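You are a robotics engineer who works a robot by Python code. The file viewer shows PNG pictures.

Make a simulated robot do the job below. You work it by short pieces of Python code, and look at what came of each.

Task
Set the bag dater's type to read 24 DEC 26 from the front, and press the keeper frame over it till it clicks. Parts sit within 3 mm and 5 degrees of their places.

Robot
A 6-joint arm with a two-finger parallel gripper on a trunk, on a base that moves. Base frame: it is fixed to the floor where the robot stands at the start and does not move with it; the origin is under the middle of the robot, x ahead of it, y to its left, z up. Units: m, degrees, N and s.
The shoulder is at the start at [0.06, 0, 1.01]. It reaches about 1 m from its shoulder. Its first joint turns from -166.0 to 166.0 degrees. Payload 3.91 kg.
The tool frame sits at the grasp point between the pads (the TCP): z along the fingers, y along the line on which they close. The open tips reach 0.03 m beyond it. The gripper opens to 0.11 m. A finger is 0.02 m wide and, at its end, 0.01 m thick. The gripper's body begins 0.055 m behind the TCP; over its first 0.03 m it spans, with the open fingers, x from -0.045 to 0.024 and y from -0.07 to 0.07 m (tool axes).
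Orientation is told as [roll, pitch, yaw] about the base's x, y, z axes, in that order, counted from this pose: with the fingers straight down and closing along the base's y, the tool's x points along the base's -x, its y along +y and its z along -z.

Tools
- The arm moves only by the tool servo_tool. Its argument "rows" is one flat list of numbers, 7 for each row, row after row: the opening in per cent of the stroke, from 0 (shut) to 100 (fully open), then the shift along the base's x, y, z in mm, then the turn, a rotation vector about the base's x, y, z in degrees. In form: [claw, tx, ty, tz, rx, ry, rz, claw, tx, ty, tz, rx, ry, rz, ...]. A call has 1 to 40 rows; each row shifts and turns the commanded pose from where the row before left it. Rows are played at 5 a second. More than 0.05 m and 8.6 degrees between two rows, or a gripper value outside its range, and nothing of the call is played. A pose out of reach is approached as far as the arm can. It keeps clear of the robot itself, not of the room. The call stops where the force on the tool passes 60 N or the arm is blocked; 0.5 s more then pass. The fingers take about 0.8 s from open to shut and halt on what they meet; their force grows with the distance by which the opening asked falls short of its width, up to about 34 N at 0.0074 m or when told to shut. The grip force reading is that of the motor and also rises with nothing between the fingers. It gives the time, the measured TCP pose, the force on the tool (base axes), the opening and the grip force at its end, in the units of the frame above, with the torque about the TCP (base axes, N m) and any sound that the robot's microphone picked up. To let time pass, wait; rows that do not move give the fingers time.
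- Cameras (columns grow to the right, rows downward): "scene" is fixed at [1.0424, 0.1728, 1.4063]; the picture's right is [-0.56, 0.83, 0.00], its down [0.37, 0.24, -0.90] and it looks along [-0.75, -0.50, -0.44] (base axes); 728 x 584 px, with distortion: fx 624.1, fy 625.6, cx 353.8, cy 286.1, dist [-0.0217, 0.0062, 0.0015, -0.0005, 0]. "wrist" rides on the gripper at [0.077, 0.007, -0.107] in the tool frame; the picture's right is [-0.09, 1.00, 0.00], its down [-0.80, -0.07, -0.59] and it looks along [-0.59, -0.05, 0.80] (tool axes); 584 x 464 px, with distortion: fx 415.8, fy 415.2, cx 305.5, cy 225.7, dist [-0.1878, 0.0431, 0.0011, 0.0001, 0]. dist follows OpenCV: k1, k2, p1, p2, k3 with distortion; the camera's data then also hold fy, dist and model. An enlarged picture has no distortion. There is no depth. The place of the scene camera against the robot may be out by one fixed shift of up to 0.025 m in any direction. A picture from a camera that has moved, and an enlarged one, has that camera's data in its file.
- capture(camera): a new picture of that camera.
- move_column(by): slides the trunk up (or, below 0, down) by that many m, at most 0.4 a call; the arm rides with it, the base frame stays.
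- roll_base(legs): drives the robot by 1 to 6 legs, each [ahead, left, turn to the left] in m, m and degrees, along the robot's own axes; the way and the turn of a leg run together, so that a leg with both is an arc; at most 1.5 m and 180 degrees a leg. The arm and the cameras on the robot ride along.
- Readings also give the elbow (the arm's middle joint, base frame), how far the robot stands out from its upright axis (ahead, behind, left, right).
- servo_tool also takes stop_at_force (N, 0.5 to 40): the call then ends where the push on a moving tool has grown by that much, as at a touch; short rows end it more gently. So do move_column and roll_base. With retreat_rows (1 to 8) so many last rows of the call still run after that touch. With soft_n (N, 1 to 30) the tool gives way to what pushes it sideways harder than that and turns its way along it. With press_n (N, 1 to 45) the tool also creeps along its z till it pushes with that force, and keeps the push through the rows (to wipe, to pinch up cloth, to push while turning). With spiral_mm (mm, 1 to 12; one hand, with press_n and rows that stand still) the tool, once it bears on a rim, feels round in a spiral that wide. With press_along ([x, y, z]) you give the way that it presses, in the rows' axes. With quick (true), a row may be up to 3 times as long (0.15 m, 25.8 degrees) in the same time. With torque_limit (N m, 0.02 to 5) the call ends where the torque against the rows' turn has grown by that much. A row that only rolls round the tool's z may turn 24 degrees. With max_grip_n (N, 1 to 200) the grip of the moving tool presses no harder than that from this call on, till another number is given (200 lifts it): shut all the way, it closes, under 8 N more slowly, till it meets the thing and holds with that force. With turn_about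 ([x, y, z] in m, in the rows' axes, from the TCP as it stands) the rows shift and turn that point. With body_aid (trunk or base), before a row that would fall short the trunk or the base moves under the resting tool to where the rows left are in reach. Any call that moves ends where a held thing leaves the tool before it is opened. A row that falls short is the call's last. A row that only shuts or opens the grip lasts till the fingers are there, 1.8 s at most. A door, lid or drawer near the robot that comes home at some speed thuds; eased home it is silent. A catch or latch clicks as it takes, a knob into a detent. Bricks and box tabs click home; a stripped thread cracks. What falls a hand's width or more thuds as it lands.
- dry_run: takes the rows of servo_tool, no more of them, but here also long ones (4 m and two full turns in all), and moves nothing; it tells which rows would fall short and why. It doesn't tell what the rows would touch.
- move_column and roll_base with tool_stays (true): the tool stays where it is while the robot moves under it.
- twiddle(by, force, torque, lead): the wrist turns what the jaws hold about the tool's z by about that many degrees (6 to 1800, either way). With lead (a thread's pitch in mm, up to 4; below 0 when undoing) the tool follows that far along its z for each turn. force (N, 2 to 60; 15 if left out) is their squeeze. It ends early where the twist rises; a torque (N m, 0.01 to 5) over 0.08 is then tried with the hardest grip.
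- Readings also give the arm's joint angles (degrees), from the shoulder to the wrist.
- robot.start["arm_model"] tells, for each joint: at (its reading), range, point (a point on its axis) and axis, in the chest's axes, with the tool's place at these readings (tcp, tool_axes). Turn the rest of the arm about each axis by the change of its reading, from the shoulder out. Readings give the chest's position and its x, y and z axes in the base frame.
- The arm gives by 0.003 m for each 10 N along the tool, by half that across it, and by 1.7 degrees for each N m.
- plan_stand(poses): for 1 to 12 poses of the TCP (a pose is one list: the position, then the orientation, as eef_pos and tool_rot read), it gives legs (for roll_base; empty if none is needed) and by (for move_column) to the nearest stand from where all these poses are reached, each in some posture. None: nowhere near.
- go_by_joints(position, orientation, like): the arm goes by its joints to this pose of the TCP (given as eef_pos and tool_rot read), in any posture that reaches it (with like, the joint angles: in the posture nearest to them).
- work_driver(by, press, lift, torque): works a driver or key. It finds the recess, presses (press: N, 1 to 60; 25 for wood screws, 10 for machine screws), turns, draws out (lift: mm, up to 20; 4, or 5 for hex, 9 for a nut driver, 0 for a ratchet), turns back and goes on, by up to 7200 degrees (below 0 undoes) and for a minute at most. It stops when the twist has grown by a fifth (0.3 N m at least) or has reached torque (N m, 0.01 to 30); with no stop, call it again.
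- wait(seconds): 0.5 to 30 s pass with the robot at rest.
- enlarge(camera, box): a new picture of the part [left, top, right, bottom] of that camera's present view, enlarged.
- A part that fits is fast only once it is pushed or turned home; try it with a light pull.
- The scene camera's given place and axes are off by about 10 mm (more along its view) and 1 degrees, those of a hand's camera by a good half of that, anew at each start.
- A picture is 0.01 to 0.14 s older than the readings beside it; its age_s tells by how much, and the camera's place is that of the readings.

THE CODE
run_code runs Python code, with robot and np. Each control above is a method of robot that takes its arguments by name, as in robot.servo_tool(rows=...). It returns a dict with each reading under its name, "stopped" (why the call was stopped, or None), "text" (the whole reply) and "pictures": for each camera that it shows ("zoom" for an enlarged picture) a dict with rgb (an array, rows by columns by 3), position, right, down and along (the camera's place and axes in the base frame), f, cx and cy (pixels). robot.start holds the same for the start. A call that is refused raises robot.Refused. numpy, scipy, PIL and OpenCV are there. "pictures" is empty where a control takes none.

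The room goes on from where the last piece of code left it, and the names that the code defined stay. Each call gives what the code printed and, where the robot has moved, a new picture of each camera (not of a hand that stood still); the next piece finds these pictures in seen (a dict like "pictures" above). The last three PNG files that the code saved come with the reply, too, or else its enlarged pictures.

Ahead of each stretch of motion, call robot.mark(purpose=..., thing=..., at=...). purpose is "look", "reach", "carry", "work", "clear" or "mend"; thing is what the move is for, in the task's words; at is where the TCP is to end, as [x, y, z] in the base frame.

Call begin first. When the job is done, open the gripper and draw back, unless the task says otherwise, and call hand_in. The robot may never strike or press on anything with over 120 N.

Request:
begin()

```text
The code runs in /workdir/runs/start0.
time: 0.0
eef_pos: [0.1356, -0.4045, 1.306]
tool_rot: [0.1, 0.1, 0.1]
contact_force: [-0.1, -0.7, 0.6]
wrist_torque: [-0.01, -0.01, -0.03]
width: 0.1099
grasp_force: 0.1
joint angles: [70.2, 13.2, 0.0, 57.5, 0.0, 109.3, -70.2]
elbow: [0.0774, -0.0431, 1.4424]
trunk travel left (down, up): [-0.425, 0.115]
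robot x, y, heading: [-0.0032, -0.0014, -0.1]
stands out: [0.28, 0.28, 0.28, 0.475]
chest position: [-0.0012, -0.0001, 1.0097]
chest axes: [[1.0, 0.0, 0.0002], [0.0, 1.0, 0.001], [-0.0002, -0.001, 1.0]]
at 0 s; pictures: scene, wrist
```

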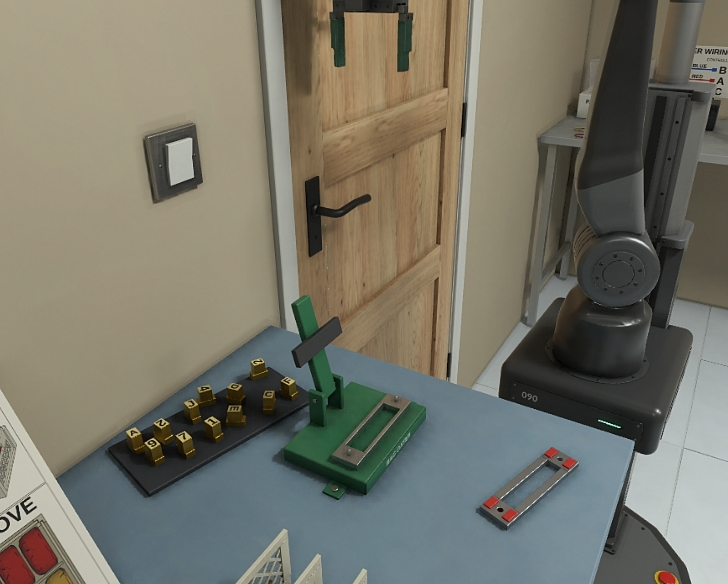

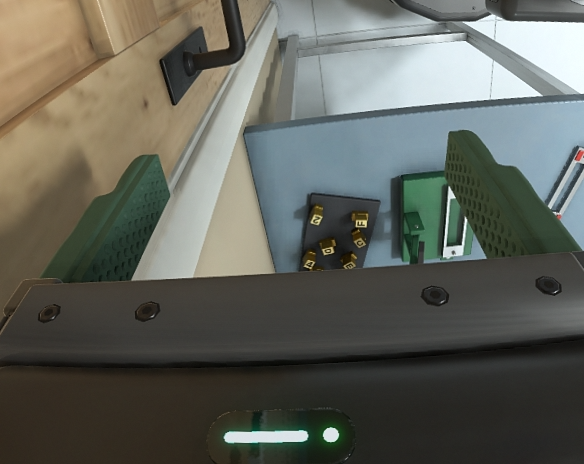

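```python
import json
from PIL import Image
print({k:(v if k not in('pictures',) else None) for k,v in robot.start.items()})
for c,p in robot.start['pictures'].items():
    print(c,{k:v for k,v in p.items() if k!='rgb'})
def save(p,n):
    Image.fromarray(np.asarray(p['rgb']).astype('uint8')).save(n)
Z={}
for n,b in dict(tray=[100,340,320,510],dater=[270,280,450,510],frame=[460,430,600,545]).items():
    r=robot.enlarge(camera='scene',box=b); Z[n]=r['pictures']['zoom']; save(Z[n],n+'.png')
    print({k:v for k,v in Z[n].items() if k!='rgb'}, Z[n]['rgb'].shape)
```

```text
{'stopped': None, 'text': 'time: 0.0\neef_pos: [0.1356, -0.4045, 1.306]\ntool_rot: [0.1, 0.1, 0.1]\ncontact_force: [-0.1, -0.7, 0.6]\nwrist_torque: [-0.01, -0.01, -0.03]\nwidth: 0.1099\ngrasp_force: 0.1\njoint angles: [70.2, 13.2, 0.0, 57.5, 0.0, 109.3, -70.2]\nelbow: [0.0774, -0.0431, 1.4424]\ntrunk travel left (down, up): [-0.425, 0.115]\nrobot x, y, heading: [-0.0032, -0.0014, -0.1]\nstands out: [0.28, 0.28, 0.28, 0.475]\nchest position: [-0.0012, -0.0001, 1.0097]\nchest axes: [[1.0, 0.0, 0.0002], [0.0, 1.0, 0.001], [-0.0002, -0.001, 1.0]]', 'time': 0.0, 'eef_pos': [0.1356, -0.4045, 1.306], 'tool_rot': [0.1, 0.1, 0.1], 'contact_force': [-0.1, -0.7, 0.6], 'wrist_torque': [-0.01, -0.01, -0.03], 'width': 0.1099, 'grasp_force': 0.1, 'joint angles': [70.2, 13.2, 0.0, 57.5, 0.0, 109.3, -70.2], 'elbow': [0.0774, -0.0431, 1.4424], 'trunk travel left (down, up)': [-0.425, 0.115], 'robot x, y, heading': [-0.0032, -0.0014, -0.1], 'stands out': [0.28, 0.28, 0.28, 0.475], 'chest position': [-0.0012, -0.0001, 1.0097], 'chest axes': [[1.0, 0.0, 0.0002], [0.0, 1.0, 0.001], [-0.0002, -0.001, 1.0]], 'pictures': None, 'arm_model': {'at': [70.24, 13.17, 0.0, 57.51, 0.0, 109.31, -70.24], 'range': [[-164.0, 164.0], [-84.0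, 118.0], [0.0, 0.0], [2.0, 152.0], [-164.0, 164.0], [-115.0, 115.0], [-172.0, 172.0]], 'point': [[0.0602, 0.0009, -0.1799], [0.0602, 0.0011, 0.0001], [0.0702, -0.0265, 0.1257], [0.077, -0.0449, 0.4302], [0.1193, -0.1628, 0.4213], [0.1362, -0.4021, 0.5025], [0.1362, -0.4022, 0.4325]], 'axis': [[-0.0002, -0.001, -1.0], [0.9411, 0.3381, -0.0006], [0.0, 0.0, 0.0], [0.9411, 0.3381, -0.0006], [0.3191, -0.8878, 0.3317], [0.9411, 0.338, -0.0006], [-0.0002, -0.0012, -1.0]], 'slides': [False, False, False, False, False, False, False], 'tcp': [0.1361, -0.4023, 0.2975], 'tool_axes': [[-1.0, 0.0001, 0.0002], [0.0001, 1.0, -0.0012], [-0.0002, -0.0012, -1.0]]}}
scene {'position': array([1.0424, 0.1728, 1.4063]), 'right': array([-0.5555,  0.8315,  0.    ]), 'down': array([ 0.3663,  0.2447, -0.8978]), 'along': array([-0.7465, -0.4987, -0.4405]), 'f': 624.1, 'cx': 353.8, 'cy': 286.1, 'fy': 625.6, 'dist': array([-0.0217,  0.0062,  0.0015, -0.0005,  0.    ]), 'model': 'radial', 'age_s': 0.021}
wrist {'position': array([ 0.0581, -0.3982,  1.4124]), 'right': array([ 8.720e-02,  9.962e-01, -4.000e-04]), 'down': array([ 0.8015, -0.0699,  0.594 ]), 'along': array([ 0.5918, -0.0522, -0.8044]), 'f': 415.8, 'cx': 305.5, 'cy': 225.7, 'fy': 415.2, 'dist': array([-1.878e-01,  4.310e-02,  1.100e-03,  1.000e-04,  0.000e+00]), 'model': 'radial', 'age_s': 0.023}
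{'position': array([1.0424, 0.1728, 1.4063]), 'right': array([-0.5555,  0.8315,  0.    ]), 'down': array([ 0.3663,  0.2447, -0.8978]), 'along': array([-0.7465, -0.4987, -0.4405]), 'f': 2055.3, 'cx': 839.1, 'cy': -167.1, 'age_s': 0.021} (581, 728, 3)
{'position': array([1.0424, 0.1728, 1.4063]), 'right': array([-0.5555,  0.8315,  0.    ]), 'down': array([ 0.3663,  0.2447, -0.8978]), 'along': array([-0.7465, -0.4987, -0.4405]), 'f': 1577.7, 'cx': 348.1, 'cy': 15.4, 'age_s': 0.021} (581, 728, 3)
{'position': array([1.0424, 0.1728, 1.4063]), 'right': array([-0.5555,  0.8315,  0.    ]), 'down': array([ 0.3663,  0.2447, -0.8978]), 'along': array([-0.7465, -0.4987, -0.4405]), 'f': 3132.5, 'cx': -524.6, 'cy': -721.2, 'age_s': 0.021} (581, 728, 3)
at 0 s; pictures: tray.png, dater.png, frame.png
```

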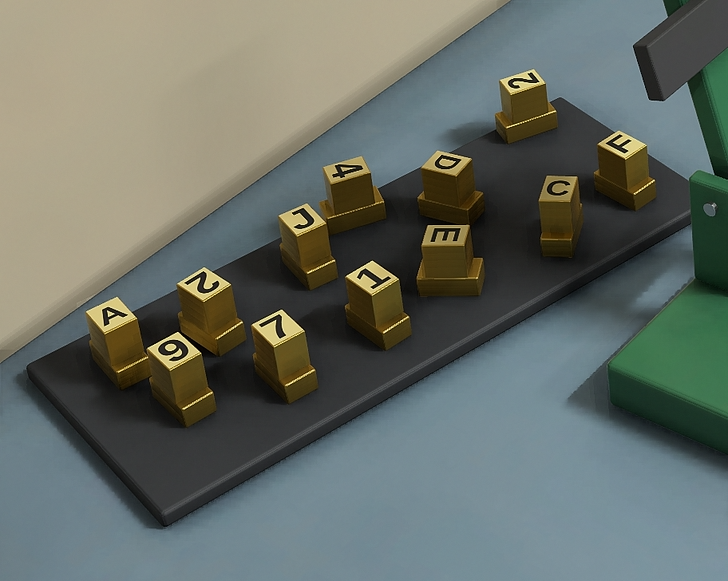

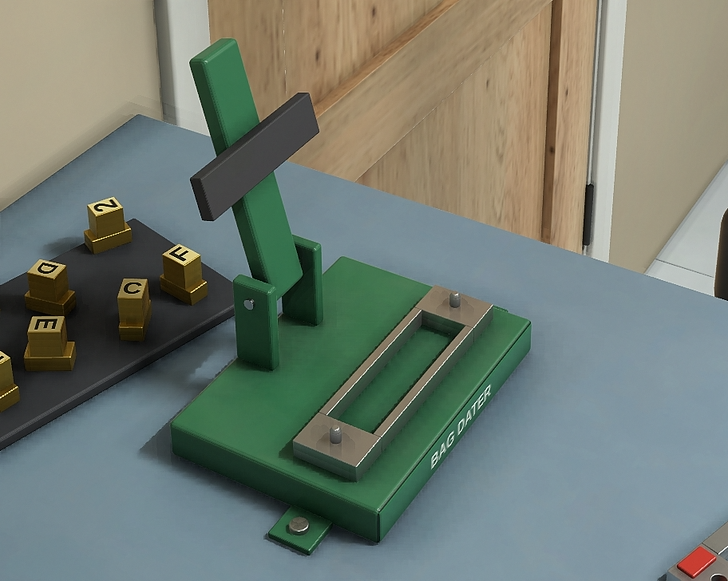

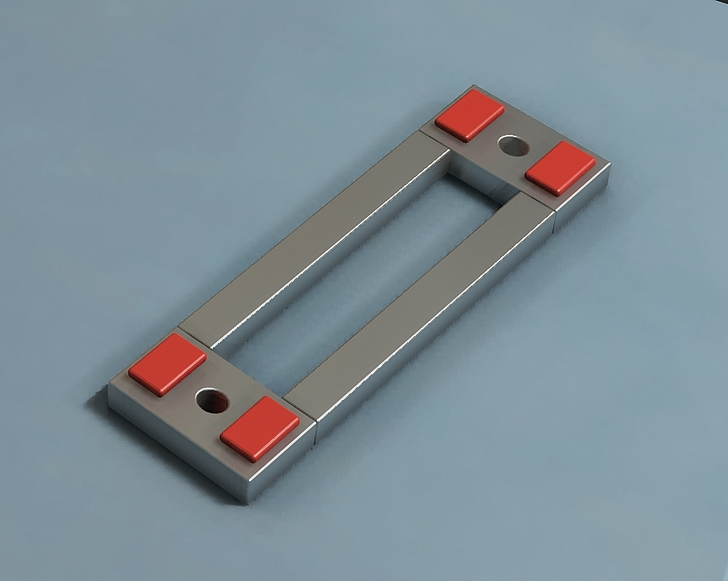

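```python
for n,(c,b) in dict(slot=('scene',[320,385,430,475]),tray1=('scene',[115,400,235,490]),tray2=('scene',[185,350,305,445])).items():
    r=robot.enlarge(camera=c,box=b); Z[n]=r['pictures']['zoom']; save(Z[n],n+'.png')
    print({k:v for k,v in Z[n].items() if k in('f','cx','cy')}, Z[n]['rgb'].shape)
```

```text
{'f': 4030.3, 'cx': 226.4, 'cy': -637.1} (581, 728, 3)
{'f': 3763.1, 'cx': 1444.7, 'cy': -667.0} (581, 728, 3)
{'f': 3778.8, 'cx': 1023.5, 'cy': -383.1} (581, 728, 3)
at 0 s; pictures: slot.png, tray1.png, tray2.png
```

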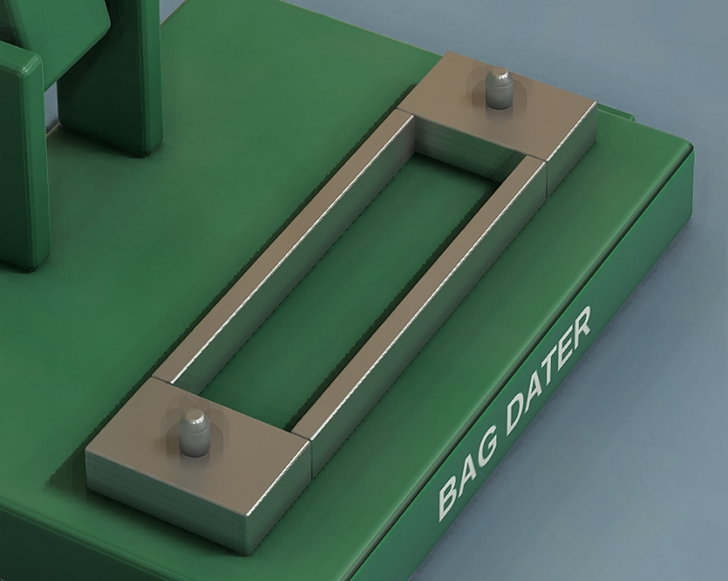

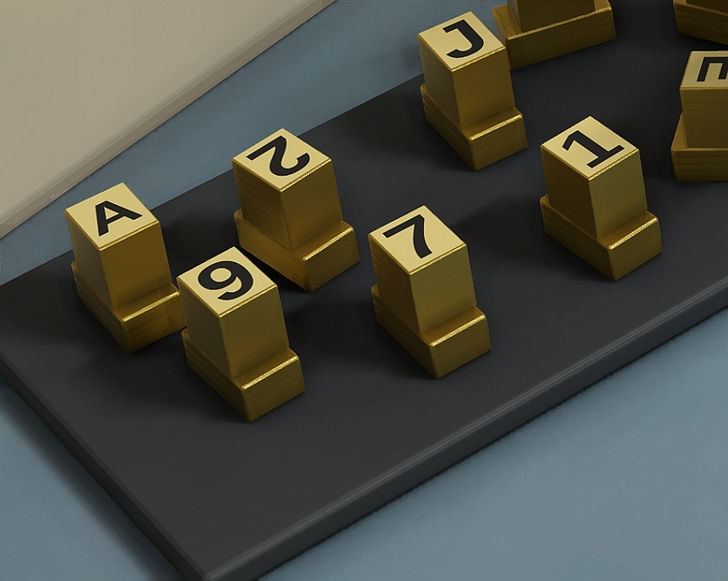

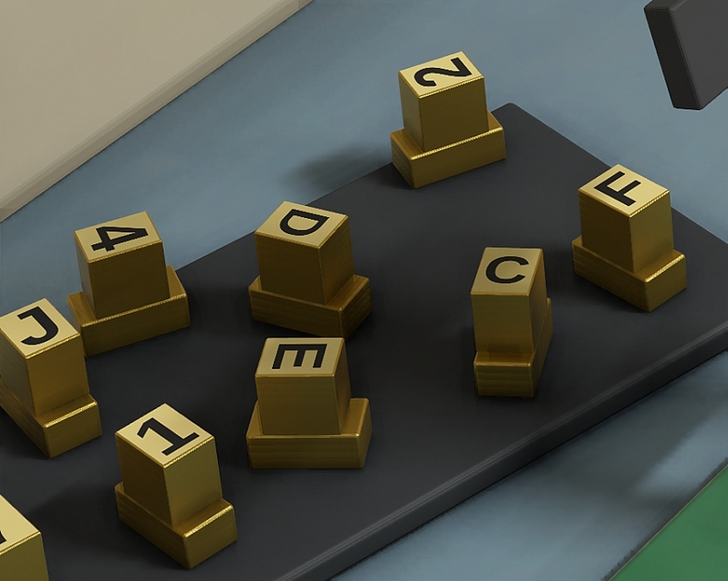

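```python
for n,(c,b) in dict(wtray=('wrist',[285,185,395,275]),wdater=('wrist',[385,165,505,270]),wframe=('wrist',[490,130,584,230])).items():
    r=robot.enlarge(camera=c,box=b); Z[n]=r['pictures']['zoom']; save(Z[n],n+'.png')
    print({k:v for k,v in Z[n].items() if k!='rgb'}, Z[n]['rgb'].shape)
```

```text
{'position': array([ 0.0581, -0.3982,  1.4124]), 'right': array([ 8.720e-02,  9.962e-01, -4.000e-04]), 'down': array([ 0.8015, -0.0699,  0.594 ]), 'along': array([ 0.5918, -0.0522, -0.8044]), 'f': 2108.9, 'cx': 114.7, 'cy': 208.9, 'age_s': 0.023} (462, 584, 3)
{'position': array([ 0.0581, -0.3982,  1.4124]), 'right': array([ 8.720e-02,  9.962e-01, -4.000e-04]), 'down': array([ 0.8015, -0.0699,  0.594 ]), 'along': array([ 0.5918, -0.0522, -0.8044]), 'f': 1740.4, 'cx': -314.7, 'cy': 267.9, 'age_s': 0.023} (462, 584, 3)
{'position': array([ 0.0581, -0.3982,  1.4124]), 'right': array([ 8.720e-02,  9.962e-01, -4.000e-04]), 'down': array([ 0.8015, -0.0699,  0.594 ]), 'along': array([ 0.5918, -0.0522, -0.8044]), 'f': 1726.2, 'cx': -748.8, 'cy': 443.5, 'age_s': 0.023} (462, 584, 3)
at 0 s; pictures: wtray.png, wdater.png, wframe.png
```

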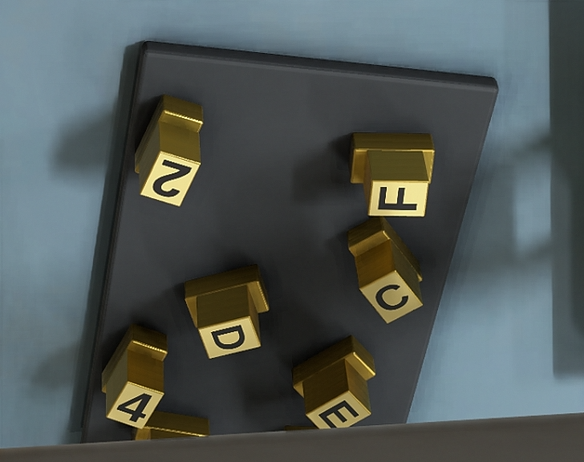

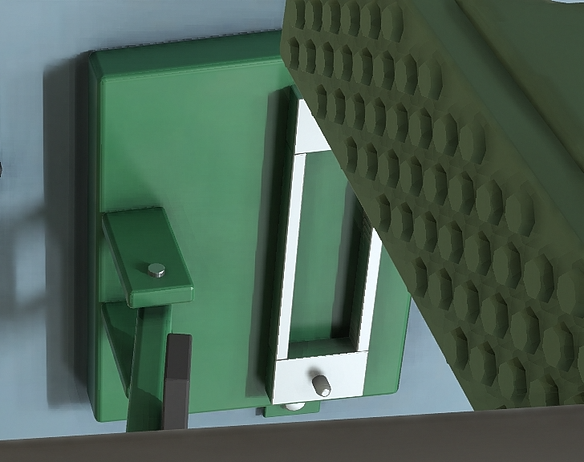

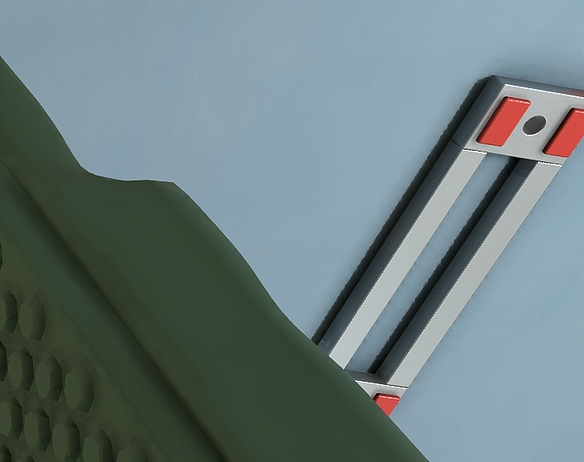

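```python
import cv2
def ray(p,u,v):
    f=p['f'];fy=p.get('fy',f)
    if 'dist' in p and p['dist'] is not None:
        K=np.array([[f,0,p['cx']],[0,fy,p['cy']],[0,0,1.]])
        x,y=cv2.undistortPointsIter(np.array([[[u,v]]],float),K,np.array(p['dist'],float),None,None,(3,50,1e-9))[0,0]
    else: x,y=(u-p['cx'])/f,(v-p['cy'])/fy
    d=x*np.array(p['right'])+y*np.array(p['down'])+np.array(p['along'])
    return np.array(p['position'],float),d/np.linalg.norm(d)
def tri(*obs):
    A=np.zeros((3,3));b=np.zeros(3);R=[ray(*o) for o in obs]
    for o,d in R:
        M=np.eye(3)-np.outer(d,d);A+=M;b+=M@o
    X=np.linalg.solve(A,b)
    return X,[float(np.linalg.norm(np.cross(X-o,d))) for o,d in R]
def onz(p,u,v,z):
    o,d=ray(p,u,v);return o+d*(z-o[2])/d[2]
def proj(p,X):
    X=np.atleast_2d(X)-np.array(p['position']);
    x=X@np.array(p['right']);y=X@np.array(p['down']);z=X@np.array(p['along'])
    x=x/z;y=y/z
    if 'dist' in p:
        k1,k2,p1,p2,k3=p['dist'];r2=x*x+y*y;s=1+k1*r2+k2*r2*r2+k3*r2**3
        x,y=x*s+2*p1*x*y+p2*(r2+2*x*x),y*s+p1*(r2+2*y*y)+2*p2*x*y
    return np.c_[p['f']*x+p['cx'],p.get('fy',p['f'])*y+p['cy']]
np.set_printoptions(precision=4,suppress=True,linewidth=150)
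for n,a,b in [('2b',('tray2',442,73),('wtray',168,179)),('F',('tray2',624,187),('wtray',398,199)),('C',('tray2',507,271),('wtray',391,297)),('D',('tray2',302,224),('wtray',229,338)),('4',('tray2',119,238),('wtray',134,405)),
   ('pin+x',('slot',195,414),('wdater',323,390)),('hinge',('dater',250,304),('wdater',157,270)),('hole',('frame',513,145),('wframe',534,125)),('holdercorner',('slot',86,449),('wdater',274,403)),('holdercorner2',('slot',248,516),('wdater',363,397)),('tray c',('tray2',511,103),('wtray',146,52))]:
    print(n,*tri((Z[a[0]],a[1],a[2]),(Z[b[0]],b[1],b[2])))
```

```text
2b [ 0.4426 -0.4125  0.8723] [0.0036586192803279207, 0.0036586192803279107]
F [ 0.4568 -0.3405  0.8725] [0.0035374099553540234, 0.0035374099553540294]
C [ 0.4976 -0.3431  0.8711] [0.003503458447717087, 0.003503458447717207]
D [ 0.5104 -0.3972  0.8711] [0.003475895583701121, 0.0034758955837010342]
4 [ 0.538  -0.4312  0.8701] [0.0035568789215584674, 0.0035568789215582974]
pin+x [ 0.5348 -0.1782  0.8751] [0.0037909271289718748, 0.0037909271289718717]
hinge [ 0.4747 -0.2607  0.8769] [0.009355692389819854, 0.009355692389819797]
hole [0.3721 0.0422 0.8456] [0.005343062496685166, 0.005343062496685315]
holdercorner [ 0.5473 -0.1949  0.8674] [0.003204432242041438, 0.003204432242041297]
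holdercorner2 [ 0.5464 -0.1583  0.868 ] [0.003947632611177676, 0.00394763261117765]
tray c [ 0.4126 -0.4169  0.8448] [0.003433613102247957, 0.003433613102247991]
at 0 s; pictures: none, as the robot has not moved
```

```python
S=Z['slot']
pts=dict(o1=(86,449),o2=(248,516),o3=(597,102),o4=(447,52),i1=(172,384),i2=(293,432),i3=(527,155),i4=(414,115),pA=(195,449),pB=(499,103))
P={k:onz(S,*v,0.867) for k,v in pts.items()}
for k,v in P.items():print(k,v)
for a,b in [('o1','o2'),('o2','o3'),('o3','o4'),('o4','o1'),('i1','i2'),('i2','i3'),('i3','i4'),('i4','i1'),('pA','pB')]:
    d=P[a]-P[b];print(a,b,np.linalg.norm(d),np.degrees(np.arctan2(d[1],d[0])))
def height(p,top,uv):
    o,d=ray(p,*uv); t=((top[:2]-o[:2])@d[:2])/(d[:2]@d[:2]); return (o+t*d)[2]
print('holder bottom',height(S,P['o2'],(248,555)),'floor',height(S,P['i4'],(415,152)),'pin top',height(S,P['pA'],(195,414)))
T=Z['tray1']
q=[onz(T,*v,0.871) for v in [(368,234),(423,205),(467,244),(411,275)]]
print([np.linalg.norm(q[i]-q[(i+1)%4]) for i in range(4)])
print('shoulder',height(T,q[3],(419,333)))
zs=height(T,q[3],(419,333))
w=[onz(T,*v,zs) for v in [(371,291),(431,347),(487,316)]]
print([np.linalg.norm(w[i]-w[i+1]) for i in range(2)],height(T,w[1],(437,379)))
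Fz=Z['frame']
pts=dict(o1=(108,383),o2=(248,481),o3=(611,163),o4=(474,85),i1=(211,348),i2=(282,397),i3=(520,191),i4=(449,150),pA=(212,401),pB=(513,145))
PF={k:onz(Fz,*v,0.847) for k,v in pts.items()}
for k,v in PF.items():print(k,v)
for a,b in [('o1','o2'),('o2','o3'),('o3','o4'),('o4','o1'),('i1','i2'),('i2','i3'),('i3','i4'),('i4','i1'),('pA','pB')]:
    d=PF[a]-PF[b];print(a,b,np.linalg.norm(d),np.degrees(np.arctan2(d[1],d[0])))
print(height(Fz,PF['o2'],(248,504)))
D=Z['dater']
print(height(D,onz(D,380,513,0.857),(379,544)))
tops={'A':('tray1',112,216),'6':('tray1',227,280),'2a':('tray1',282,159),'7':('tray1',418,240),'1':('tray1',590,148),'J':('tray1',461,41),'4':('tray2',119,238),'D':('tray2',302,224),'E':('tray2',299,356),'C':('tray2',507,271),'F':('tray2',624,187),'2b':('tray2',442,73)}
for k,v in tops.items():print(k,onz(Z[v[0]],v[1],v[2],0.871))
```

```text
o1 [ 0.5458 -0.1921  0.867 ]
o2 [ 0.5438 -0.1553  0.867 ]
o3 [ 0.3915 -0.1635  0.867 ]
o4 [ 0.3939 -0.2007  0.867 ]
i1 [ 0.5207 -0.1888  0.867 ]
i2 [ 0.5191 -0.161   0.867 ]
i3 [ 0.4166 -0.1669  0.867 ]
i4 [ 0.418  -0.1947  0.867 ]
pA [ 0.5339 -0.1743  0.867 ]
pB [ 0.4038 -0.1813  0.867 ]
o1 o2 0.036852441699695176 -86.9985249008292
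o2 o3 0.1526032379128523 3.0919008113302566
o3 o4 0.03723892180562896 93.75565789020588
o4 o1 0.152114167380259 -176.7634502030867
i1 i2 0.02789555564212883 -86.78160848123763
i2 i3 0.10270681288335166 3.2851391136745
i3 i4 0.02784573130297582 92.91985262715728
i4 i1 0.10285185578893849 -176.7429212870666
pA pB 0.1302746403434604 3.095346775309123
holder bottom 0.8572488144309623 floor 0.8569841837581292 pin top 0.8757662858909608
[np.float64(0.01363022634858907), np.float64(0.0181652942846462), np.float64(0.013934497979939071), np.float64(0.01839686676177473)]
shoulder 0.8551663047198441
[np.float64(0.025063596995861446), np.float64(0.01387569748974979)] 0.8462412024500029
o1 [ 0.5034 -0.0079  0.847 ]
o2 [0.5131 0.0305 0.847 ]
o3 [0.3617 0.0695 0.847 ]
o4 [0.3517 0.0307 0.847 ]
i1 [0.4794 0.0081 0.847 ]
i2 [0.4847 0.0278 0.847 ]
i3 [0.385  0.0532 0.847 ]
i4 [0.3801 0.0332 0.847 ]
pA [0.495  0.0146 0.847 ]
pB [0.369  0.0464 0.847 ]
o1 o2 0.03961500371233483 -104.26687852115563
o2 o3 0.15630538126406213 -14.431161093361952
o3 o4 0.04007368826043914 75.51883635729226
o4 o1 0.15645461356631776 165.73686963217656
i1 i2 0.02041664337971422 -105.18536906478658
i2 i3 0.1028940143230958 -14.246754714376573
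i3 i4 0.020492975540777524 76.23833970439733
i4 i1 0.10238609402229185 165.79708318414512
pA pB 0.12991560850341896 -14.165570324435294
0.8400496359209919
0.8371092017659748
A [ 0.6611 -0.432   0.871 ]
6 [ 0.6612 -0.3944  0.871 ]
2a [ 0.6273 -0.4165  0.871 ]
7 [ 0.6295 -0.3704  0.871 ]
1 [ 0.5863 -0.3622  0.871 ]
J [ 0.5748 -0.4157  0.871 ]
4 [ 0.5387 -0.4257  0.871 ]
D [ 0.51   -0.3931  0.871 ]
E [ 0.5486 -0.3574  0.871 ]
C [ 0.497  -0.3392  0.871 ]
F [ 0.4545 -0.3381  0.871 ]
2b [ 0.4408 -0.4096  0.871 ]
at 0 s; pictures: none, as the robot has not moved
```

```python
sc=robot.start['pictures']['scene'];wr=robot.start['pictures']['wrist']
for uv in [(272,325),(55,478),(160,404),(634,440),(593,584)]: print(uv,onz(sc,*uv,0.84))
for uv in [(246,127),(275,270),(584,95)]: print('w',uv,onz(wr,*uv,0.84))
for n,(c,b) in dict(lever=('scene',[270,285,380,435]),fing=('scene',[315,0,430,90]),wlever=('wrist',[395,205,460,270])).items():
    r=robot.enlarge(camera=c,box=b); Z[n]=r['pictures']['zoom']; save(Z[n],n+'.png')
```

```text
(272, 325) [ 0.2997 -0.5032  0.84  ]
(55, 478) [ 0.7528 -0.4776  0.84  ]
(160, 404) [ 0.5738 -0.4876  0.84  ]
(634, 440) [0.2668 0.1189 0.84  ]
(593, 584) [0.5312 0.1333 0.84  ]
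w (246, 127) [ 0.291 -0.507  0.84 ]
w (275, 270) [ 0.5767 -0.5009  0.84  ]
w (584, 95) [0.2685 0.0089 0.84  ]
at 0 s; pictures: lever.png, fing.png, wlever.png
```

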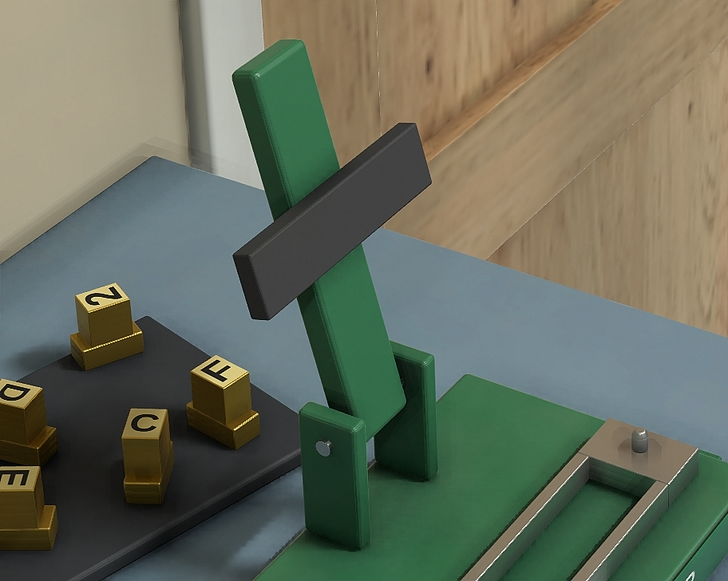

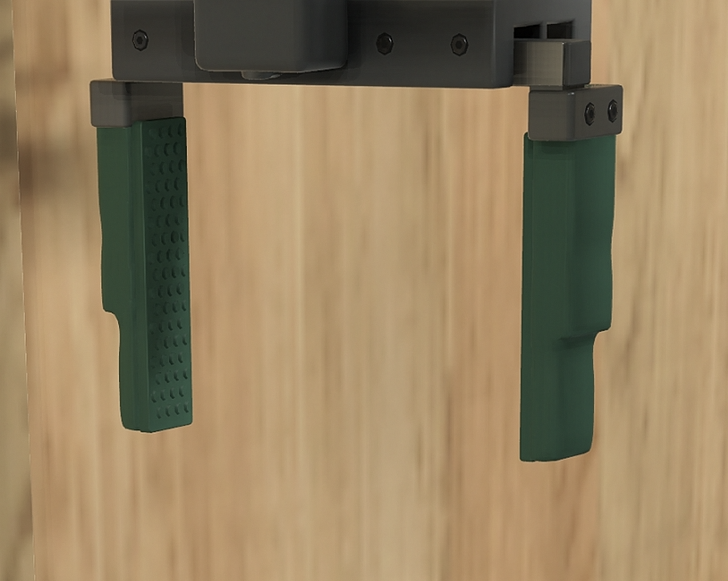

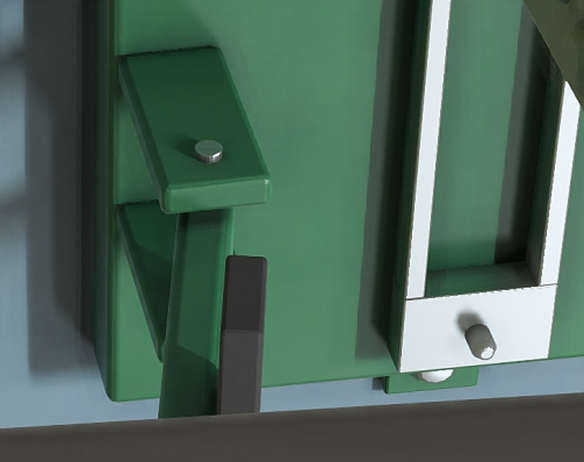

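```python
c0=np.array([0.4688,-0.1778,0.867]);a=np.radians(3.15);ex=np.array([np.cos(a),np.sin(a),0]);ey=np.array([-np.sin(a),np.cos(a),0])
def onplane(p,u,v,P0,n):
    o,d=ray(p,u,v);return o+d*((P0-o)@n)/(d@n)
L=Z['lever']
for nm,uv,off in [('top near back',(233,75),0.014),('top near front',(252,75),0.014),('top far front',(303,41),-0.014),('platen near top back',(234,256),.05),('platen near top front',(248,256),.05),('platen near bot',(268,318),.05),('platen far top',(416,124),-.05),('platen far bot',(431,182),-.05),('cheek top',(355,430),0.023),('cheek bot',(360,550),.023),('hinge',(323,448),.025)]:
    print(nm,onplane(L,*uv,c0+off*ex,ex))
print(tri((L,416,124),(Z['wlever'],263,333)))
print(tri((L,431,182),(Z['wlever'],267,258)))
# fingers
Fg=Z['fing']
print(proj(Fg,np.array([[0.1356+sx*.01,-0.4045+sy*.055,1.306-.03] for sy in(-1,1) for sx in(1,-1)])))
for uv in [(150,432),(192,424),(122,428),(521,460),(592,450)]: print(uv,onplane(Fg,*uv,np.array([0.1456,0,0]),np.array([1.,0,0])))
```

```text
top near back [ 0.4893 -0.2947  1.0267]
top near front [ 0.4888 -0.2868  1.0288]
top far front [ 0.4608 -0.2869  1.0296]
platen near top back [ 0.5239 -0.2689  0.9824]
platen near top front [ 0.5236 -0.2632  0.9842]
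platen near bot [ 0.5232 -0.2562  0.9625]
platen far top [ 0.4236 -0.2663  0.9864]
platen far bot [ 0.4233 -0.2602  0.9643]
cheek top [ 0.4954 -0.2427  0.9063]
cheek bot [ 0.4954 -0.242   0.8547]
hinge [ 0.4981 -0.2549  0.8953]
(array([ 0.4267, -0.2675,  0.9881]), [0.002845012275915243, 0.002845012275915094])
(array([ 0.4264, -0.2616,  0.9659]), [0.002933714955479832, 0.0029337149554798008])
[[141.2584 432.2994]
 [183.9981 424.5748]
 [499.2759 462.6847]
 [539.0217 454.0847]]
(150, 432) [ 0.1456 -0.4566  1.2763]
(192, 424) [ 0.1456 -0.4431  1.2792]
(122, 428) [ 0.1456 -0.4657  1.2767]
(521, 460) [ 0.1456 -0.3432  1.2771]
(592, 450) [ 0.1456 -0.3231  1.2809]
at 0 s; pictures: none, as the robot has not moved
```

```python
from scipy.spatial.transform import Rotation as Rot
from scipy.interpolate import PchipInterpolator
R0=np.diag([-1.,1,-1])
def Rof(rpy): return Rot.from_euler('xyz',rpy,degrees=True).as_matrix()@R0
for uv in [(143,137),(196,122),(203,184),(153,204)]: print('switch',onplane(sc,*uv,np.array([0.5,-0.495,0]),np.array([-0.055,1,0])))
print('handle',tri((sc,369,198),(wr,231,0)))
state=dict(robot.start)
LOG=[dict(name='start',pos=np.array(state['eef_pos']),rpy=np.array(state['tool_rot']),pic=wr,w=state['width'])]
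def show(r):
    print({k:r.get(k) for k in ['time','eef_pos','tool_rot','contact_force','wrist_torque','width','grasp_force','joint angles','stopped']})
    for l in r['text'].split('\n'):
        if any(s in l.lower() for s in ['sound','click','thud','short','heard','stop']): print('  >>',l)
def Rtilt(yaw,tilt=0):
    # yaw about base z, tilt about the tool's own y
    return Rot.from_euler('z',yaw,degrees=True).as_matrix()@R0@Rot.from_euler('y',tilt,degrees=True).as_matrix()
def plan(p0,Rs,yaw0,tilt0,g0,wps,vmax=0.04,wmax=8.0,ease=True):
    """wps: list of (pos,yaw,tilt,claw). Smooth path; returns rows and the poses."""
    Q=np.array([[*p0,yaw0,tilt0,g0]]+[[*w[0],w[1],w[2],w[3]] for w in wps],float)
    d=np.diff(Q,axis=0)
    seg=np.maximum(np.maximum(np.linalg.norm(d[:,:3],axis=1)/vmax,np.hypot(d[:,3],d[:,4])/wmax),0.3)
    s=np.r_[0,np.cumsum(seg)]
    f=PchipInterpolator(s,Q,axis=0)
    ss=np.linspace(0,s[-1],2000);q=f(ss);dq=np.diff(q,axis=0)
    c=np.r_[0,np.cumsum(np.maximum(np.maximum(np.linalg.norm(dq[:,:3],axis=1)/vmax,np.hypot(dq[:,3],dq[:,4])/wmax),1e-9))]
    tot=c[-1]
    n=int(np.ceil(tot))+(2 if ease and tot>1.5 else 0); n=max(n,1)
    w=np.ones(n)
    if ease and n>=4: w[0]=w[-1]=0.35;w[1]=w[-2]=0.75
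    cs=np.cumsum(w)/w.sum()*tot
    qs=f(np.interp(cs,c,ss))
    rows=[];pp=np.array(p0,float);Rp=Rs
    # start orientation error is blended out over the path
    E=Rot.from_matrix(Rs@Rtilt(yaw0,tilt0).T).as_rotvec()
    for i,x in enumerate(qs):
        Rn=Rot.from_rotvec(E*(1-cs[i]/tot)).as_matrix()@Rtilt(x[3],x[4])
        rv=Rot.from_matrix(Rn@Rp.T).as_rotvec(degrees=True)
        rows.append([float(np.clip(x[5],0,100)),*((x[:3]-pp)*1000),*rv]);pp=x[:3];Rp=Rn
    return np.array(rows),qs
cur=dict(p=np.array(state['eef_pos']),R=Rof(state['tool_rot']),yaw=0.,tilt=0.,g=100.)
rows,qs=plan(cur['p'],cur['R'],0,0,100,[([0.43,-0.36,1.13],0,0,100),([0.62,-0.39,0.99],0,0,30),([0.657,-0.396,0.89],0,0,30)])
print(len(rows));print(robot.dry_run(rows=rows.ravel().tolist())['text'])
```

```text
switch [ 0.5297 -0.4934  1.2273]
switch [ 0.4333 -0.4987  1.2293]
switch [ 0.4327 -0.4987  1.1399]
switch [ 0.5292 -0.4934  1.1377]
handle (array([ 0.0857, -0.4501,  1.0365]), [0.015913838113678427, 0.015913838113678337])
20
every row is in reach
at 0 s; pictures: scene, wrist
```

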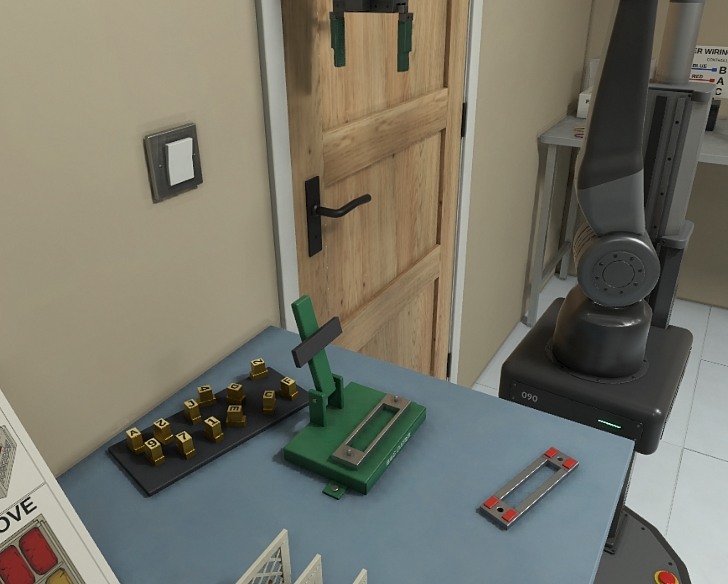

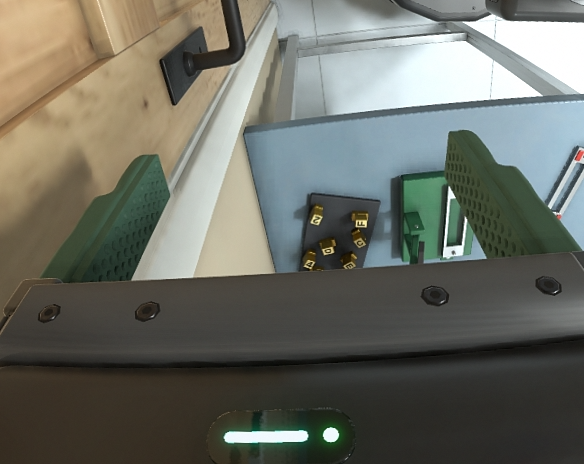

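```python
def go(wps,vmax=0.04,wmax=8.0,ease=True,extra=0,**kw):
    global state
    rows,qs=plan(cur['p'],cur['R'],cur['yaw'],cur['tilt'],cur['g'],wps,vmax,wmax,ease)
    if extra: rows=np.vstack([rows]+[[rows[-1,0],0,0,0,0,0,0]]*extra)
    for i in range(0,len(rows),40):
        r=robot.servo_tool(rows=rows[i:i+40].ravel().tolist(),**kw)
        if r['stopped']: break
    state=r;show(r)
    w=wps[-1]
    if r['stopped']:
        cur.update(p=np.array(r['eef_pos']),R=Rof(r['tool_rot']),yaw=w[1],tilt=w[2],g=w[3])
    else:
        cur.update(p=np.array(w[0],float),R=Rtilt(w[1],w[2]),yaw=w[1],tilt=w[2],g=w[3])
        print('err mm',(np.array(r['eef_pos'])-cur['p'])*1000,'deg',Rot.from_matrix(Rof(r['tool_rot'])@cur['R'].T).as_rotvec(degrees=True))
    return r
def zoom(n,c,b,sv=True):
    r=robot.enlarge(camera=c,box=[int(round(x)) for x in b]); Z[n]=r['pictures']['zoom']
    Z[n]['tcp']=np.array(state['eef_pos']);Z[n]['rpy']=np.array(state['tool_rot'])
    if sv: save(Z[n],n+'.png')
    return Z[n]
robot.mark(purpose='reach',thing='type 6',at=[0.657,-0.396,0.89])
r=go([([0.45,-0.36,1.12],0,0,62)],vmax=0.045)
print(r['text']);print(r['pictures'].keys())
```

```text
{'time': 3.9, 'eef_pos': [0.4496, -0.3592, 1.1222], 'tool_rot': [-0.3, -0.1, -0.2], 'contact_force': [0.1, -0.4, -0.1], 'wrist_torque': [0.0, -0.01, -0.02], 'width': 0.0679, 'grasp_force': 0.0, 'joint angles': [35.5, 29.7, 0.0, 65.1, -0.2, 84.9, -35.2], 'stopped': None}
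err mm [-0.4  0.8  2.2] deg [-0.3002 -0.0995 -0.2003]
time: 3.9
eef_pos: [0.4496, -0.3592, 1.1222]
tool_rot: [-0.3, -0.1, -0.2]
contact_force: [0.1, -0.4, -0.1]
wrist_torque: [0.0, -0.01, -0.02]
width: 0.0679
grasp_force: 0.0
joint angles: [35.5, 29.7, 0.0, 65.1, -0.2, 84.9, -35.2]
elbow: [0.1991, -0.0985, 1.4081]
joints allow a turn about the tool's z of: [200.0, -130.0]
trunk travel left (down, up): [-0.425, 0.115]
robot x, y, heading: [-0.0032, -0.0014, -0.1]
stands out: [0.535, 0.28, 0.28, 0.415]
chest position: [0.0005, -0.0008, 1.0087]
chest axes: [[1.0, 0.0, -0.0008], [0.0, 1.0, 0.001], [0.0008, -0.001, 1.0]]
dict_keys([])
at 4 s; pictures: scene, wrist
```

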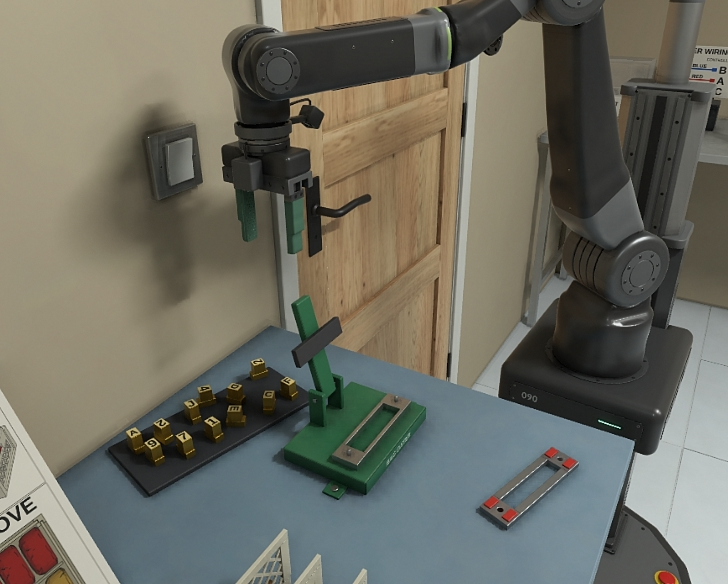

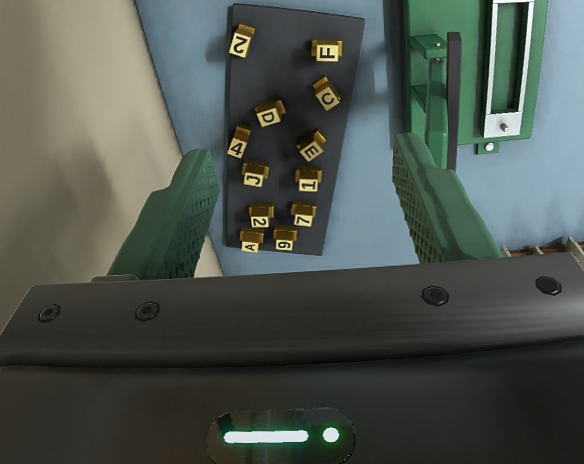

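```python
W1=seen['wrist'];print({k:v for k,v in W1.items() if k!='rgb'})
zoom('w1a','wrist',[210,15,360,135]);zoom('w1b','wrist',[205,115,355,260]);zoom('grip1','scene',[190,60,370,265])
zoom('w1slot','wrist',[420,0,584,160],False)
for n in ['w1a','w1b','w1slot']: print({k:v for k,v in Z[n].items() if k!='rgb'})
```

```text
{'position': array([ 0.3729, -0.3523,  1.2285]), 'right': array([ 0.0919,  0.9958, -0.0024]), 'down': array([ 0.7997, -0.0723,  0.5959]), 'along': array([ 0.5932, -0.0566, -0.803 ]), 'f': 415.8, 'cx': 305.5, 'cy': 225.7, 'fy': 415.2, 'dist': array([-0.1878,  0.0431,  0.0011,  0.0001,  0.    ]), 'model': 'radial', 'age_s': 0.027}
{'position': array([ 0.3729, -0.3523,  1.2285]), 'right': array([ 0.0919,  0.9958, -0.0024]), 'down': array([ 0.7997, -0.0723,  0.5959]), 'along': array([ 0.5932, -0.0566, -0.803 ]), 'f': 1440.0, 'cx': 368.4, 'cy': 780.0, 'age_s': 0.027, 'tcp': array([ 0.4496, -0.3592,  1.1222]), 'rpy': array([-0.3, -0.1, -0.2])}
{'position': array([ 0.3729, -0.3523,  1.2285]), 'right': array([ 0.0919,  0.9958, -0.0024]), 'down': array([ 0.7997, -0.0723,  0.5959]), 'along': array([ 0.5932, -0.0566, -0.803 ]), 'f': 1293.1, 'cx': 374.0, 'cy': 353.9, 'age_s': 0.027, 'tcp': array([ 0.4496, -0.3592,  1.1222]), 'rpy': array([-0.3, -0.1, -0.2])}
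{'position': array([ 0.3729, -0.3523,  1.2285]), 'right': array([ 0.0919,  0.9958, -0.0024]), 'down': array([ 0.7997, -0.0723,  0.5959]), 'along': array([ 0.5932, -0.0566, -0.803 ]), 'f': 965.6, 'cx': -223.5, 'cy': 617.9, 'age_s': 0.027, 'tcp': array([ 0.4496, -0.3592,  1.1222]), 'rpy': array([-0.3, -0.1, -0.2])}
at 4 s; pictures: w1a.png, w1b.png, grip1.png
```

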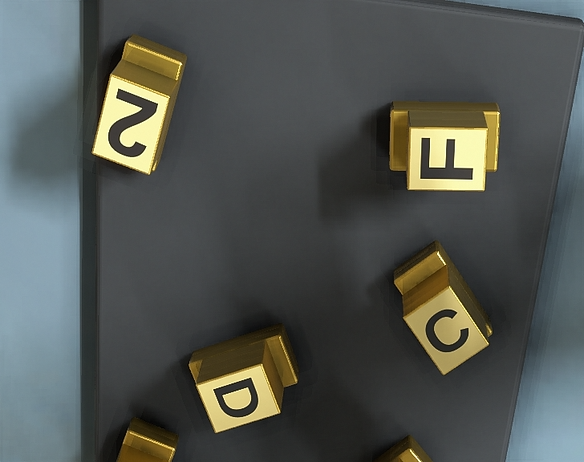

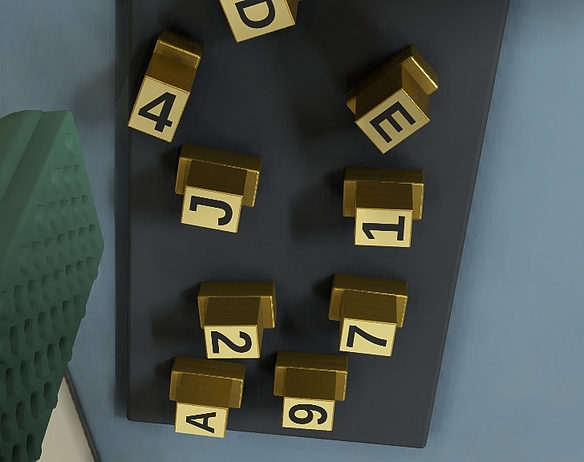

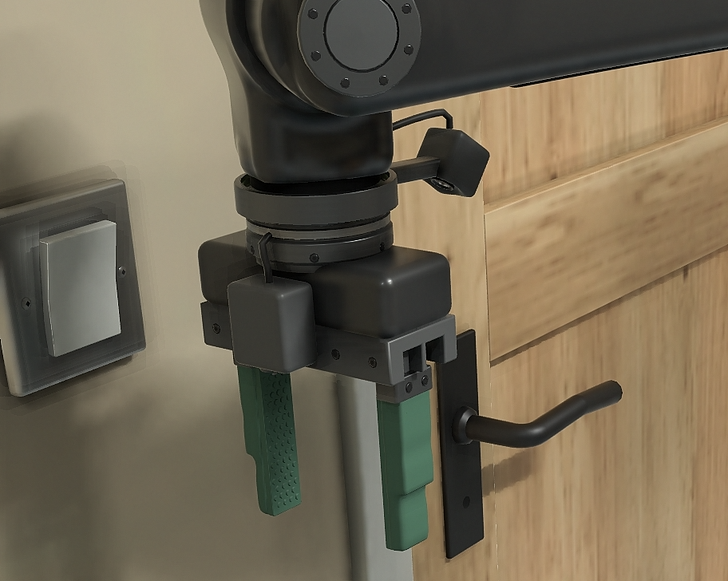

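```python
from scipy import ndimage as ndi
from scipy.optimize import least_squares
def rect(p,c,z,half=0.02,res=0.0001,ang=0):
    n=int(2*half/res);g=(np.arange(n)-(n-1)/2)*res
    a=np.radians(ang);e1=np.array([np.cos(a),np.sin(a)]);e2=np.array([-np.sin(a),np.cos(a)])
    U,V=np.meshgrid(g,-g)
    XY=np.array(c[:2])+U[...,None]*e1+V[...,None]*e2
    uv=proj(p,np.c_[XY.reshape(-1,2),np.full(n*n,z)]).reshape(n,n,2).astype('float32')
    im=cv2.remap(np.asarray(p['rgb']).astype('uint8'),uv[...,0],uv[...,1],cv2.INTER_CUBIC)
    return im,(lambda u,v: np.r_[np.array(c[:2])+(u-(n-1)/2)*res*e1-(v-(n-1)/2)*res*e2,z])
def fit_top(p,c,z):
    im,back=rect(p,c,z,0.022)
    b=ndi.gaussian_filter(im[...,2].astype(float)*0.6+im[...,1]*0.4,1.0)
    n=im.shape[0];yy,xx=np.mgrid[:n,:n];rr=np.hypot(yy-n/2,xx-n/2)
    yel=(im[...,0].astype(int)>im[...,2].astype(int)+12)
    ref=np.percentile(b[(rr<70)&yel],75)
    m=(b>0.78*ref)&yel
    m=ndi.binary_opening(m,iterations=2);m=ndi.binary_fill_holes(ndi.binary_closing(m,iterations=2))
    m=ndi.binary_opening(m,iterations=8)
    lab,k=ndi.label(m);cnt=[((lab==i)&(rr<90)).sum() for i in range(1,k+1)];m=lab==(1+int(np.argmax(cnt)))
    box=cv2.boxPoints(cv2.minAreaRect(np.argwhere(m)[:,::-1].astype('float32')));cen=box.mean(0)
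    lines=[]
    for i in range(4):
        A,B=box[i],box[(i+1)%4];t=(B-A)/np.linalg.norm(B-A);nn=np.array([t[1],-t[0]]);nn*=np.sign(nn@(A-cen))
        ps=[];o=np.arange(-9,9.01,0.25)
        for s in np.linspace(0.12,0.88,30):
            q=A+s*(B-A);pr=ndi.map_coordinates(b,[(q[1]+o*nn[1]),(q[0]+o*nn[0])],order=3);g=-np.gradient(pr)
            j=np.argmax(g);w=np.clip(g-0.5*g[j],0,None)*(abs(o-o[j])<3);ps.append(q+nn*(w@o/w.sum()))
        vx,vy,x0,y0=cv2.fitLine(np.array(ps,'float32'),cv2.DIST_HUBER,0.5,0.01,0.01).ravel();lines.append((np.array([x0,y0]),np.array([vx,vy])))
    cs=[]
    for i in range(4):
        (a,u),(b2,v)=lines[i-1],lines[i];t=np.linalg.solve(np.c_[u,-v],b2-a);cs.append(a+t[0]*u)
    vis=im.copy();cv2.polylines(vis,[np.round(np.array(cs)*16).astype('int32')],True,(255,0,0),1,cv2.LINE_AA,4)
    return np.array([back(*q) for q in cs]),vis
def order(C,up):
    # corners: letter's TL,TR,BR,BL
    c=C.mean(0);u=np.array([np.cos(np.radians(up)),np.sin(np.radians(up)),0]);r=np.array([u[1],-u[0],0])
    return np.array([C[np.argmax((C-c)@(sx*r/0.007+sy*u/0.009))] for sx,sy in[(-1,1),(1,1),(1,-1),(-1,-1)]])
def pose_of(C):
    u=(C[0]+C[1]-C[2]-C[3])/2;r=(C[1]+C[2]-C[0]-C[3])/2
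    d=u[:2]+np.array([-r[1],r[0]])
    return C.mean(0),np.degrees(np.arctan2(d[1],d[0])),np.linalg.norm(r)*1000,np.linalg.norm(u)*1000
T0={'A':(0.662,-0.435,-90),'6':(0.662,-0.397,90),'2a':(0.628,-0.419,90),'7':(0.630,-0.373,-90),'1':(0.587,-0.365,-90),'J':(0.575,-0.418,-90),'4':(0.538,-0.429,180),'D':(0.510,-0.396,100),'E':(0.549,-0.360,123),'C':(0.497,-0.342,-150),'F':(0.456,-0.340,-90),'2b':(0.442,-0.412,0)}
OBS=[]  # (view, point name, pic, uv)
def zoom_at(name,cam,base,X,half):
    u,v=proj(base,X)[0];H,W=base['rgb'].shape[:2]
    return zoom(name,cam,[max(0,u-half*1.26),max(0,v-half),min(W,u+half*1.26),min(H,v+half)],False)
def mosaic(ims,n,cols=4,size=240):
    ims=[cv2.resize(i,(size,size),interpolation=cv2.INTER_AREA) for i in ims]
    while len(ims)%cols: ims.append(np.zeros_like(ims[0]))
    Image.fromarray(np.vstack([np.hstack(ims[i:i+cols]) for i in range(0,len(ims),cols)])).save(n)
def obs_top(view,k,p,c,z,up):
    C,vis=fit_top(p,c,z);C=order(C,up)
    for i,q in enumerate(C): OBS.append((view,f'{k}.{i}',p,proj(p,q)[0]))
    print(view,k,*[np.round(x,4) for x in pose_of(C)]);return vis
for view,cam,base in [('w1','wrist',W1),('sc','scene',seen['scene'])]:
    V=[]
    for k,(x,y,up) in T0.items():
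        p=zoom_at(view+k,cam,base,[x,y,0.871],39 if cam=='wrist' else 48)
        V.append(obs_top(view,k,p,(x,y),0.871,up))
    mosaic(V,view+'m.png')
V=[]
Z['wtray']['tcp']=LOG[0]['pos'];Z['wtray']['rpy']=LOG[0]['rpy']
for k in ['2b','F','C','D','4']:
    x,y,up=T0[k];V.append(obs_top('w0',k,Z['wtray'],(x,y-.003),0.871,up))
mosaic(V,'w0m.png')
```

```text
w1 A [ 0.6611 -0.4423  0.871 ] -104.189 13.1984 17.2882
w1 6 [ 0.6617 -0.4036  0.871 ] 79.0814 13.2126 17.3243
w1 2a [ 0.6276 -0.4256  0.871 ] 85.6344 13.2211 17.4117
w1 7 [ 0.6297 -0.3792  0.871 ] -102.8919 13.8721 17.3954
w1 1 [ 0.5869 -0.3701  0.871 ] -98.046 13.8315 17.3891
w1 J [ 0.5753 -0.4237  0.871 ] -106.358 13.8684 17.6147
w1 4 [ 0.5394 -0.434   0.871 ] 151.1498 14.1525 18.0593
w1 D [ 0.5119 -0.3998  0.871 ] 102.6466 13.4226 18.1457
w1 E [ 0.5499 -0.3639  0.871 ] 124.18 13.6613 18.1018
w1 C [ 0.4992 -0.3451  0.871 ] -149.8838 13.9017 17.7147
w1 F [ 0.4584 -0.3425  0.871 ] -95.2076 13.5222 17.6708
w1 2b [ 0.4444 -0.4151  0.871 ] -25.1863 13.5788 17.3696
sc A [ 0.6609 -0.4328  0.871 ] -103.5046 13.2979 17.1739
sc 6 [ 0.6612 -0.3947  0.871 ] 78.1243 13.3893 17.5468
sc 2a [ 0.6272 -0.4169  0.871 ] 84.3271 13.4012 17.6208
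sc 7 [ 0.6291 -0.3714  0.871 ] -102.7241 13.4032 17.2216
sc 1 [ 0.5859 -0.3629  0.871 ] -99.0583 13.4346 17.6077
sc J [ 0.5744 -0.4162  0.871 ] -108.2593 13.3851 17.6734
sc 4 [ 0.5381 -0.427   0.871 ] 150.1434 13.7408 17.294
sc D [ 0.5097 -0.3934  0.871 ] 103.4139 13.5378 17.8261
sc E [ 0.5483 -0.3574  0.871 ] 122.6067 13.8155 18.0472
sc C [ 0.4969 -0.3397  0.871 ] -149.4089 13.4479 18.6109
sc F [ 0.4551 -0.3377  0.871 ] -97.0169 13.5633 17.6395
sc 2b [ 0.4408 -0.4101  0.871 ] -24.5903 13.2065 17.5381
w0 2b [ 0.4459 -0.4149  0.871 ] -25.4741 13.3292 17.9896
w0 F [ 0.4599 -0.3431  0.871 ] -95.2483 13.765 17.5555
w0 C [ 0.5    -0.3458  0.871 ] -149.7089 13.7297 17.8433
w0 D [ 0.5128 -0.3998  0.871 ] 102.8012 13.3806 17.8367
w0 4 [ 0.54   -0.4337  0.871 ] 150.9872 13.3741 18.0601
at 4 s; pictures: w1m.png, scm.png, w0m.png
```

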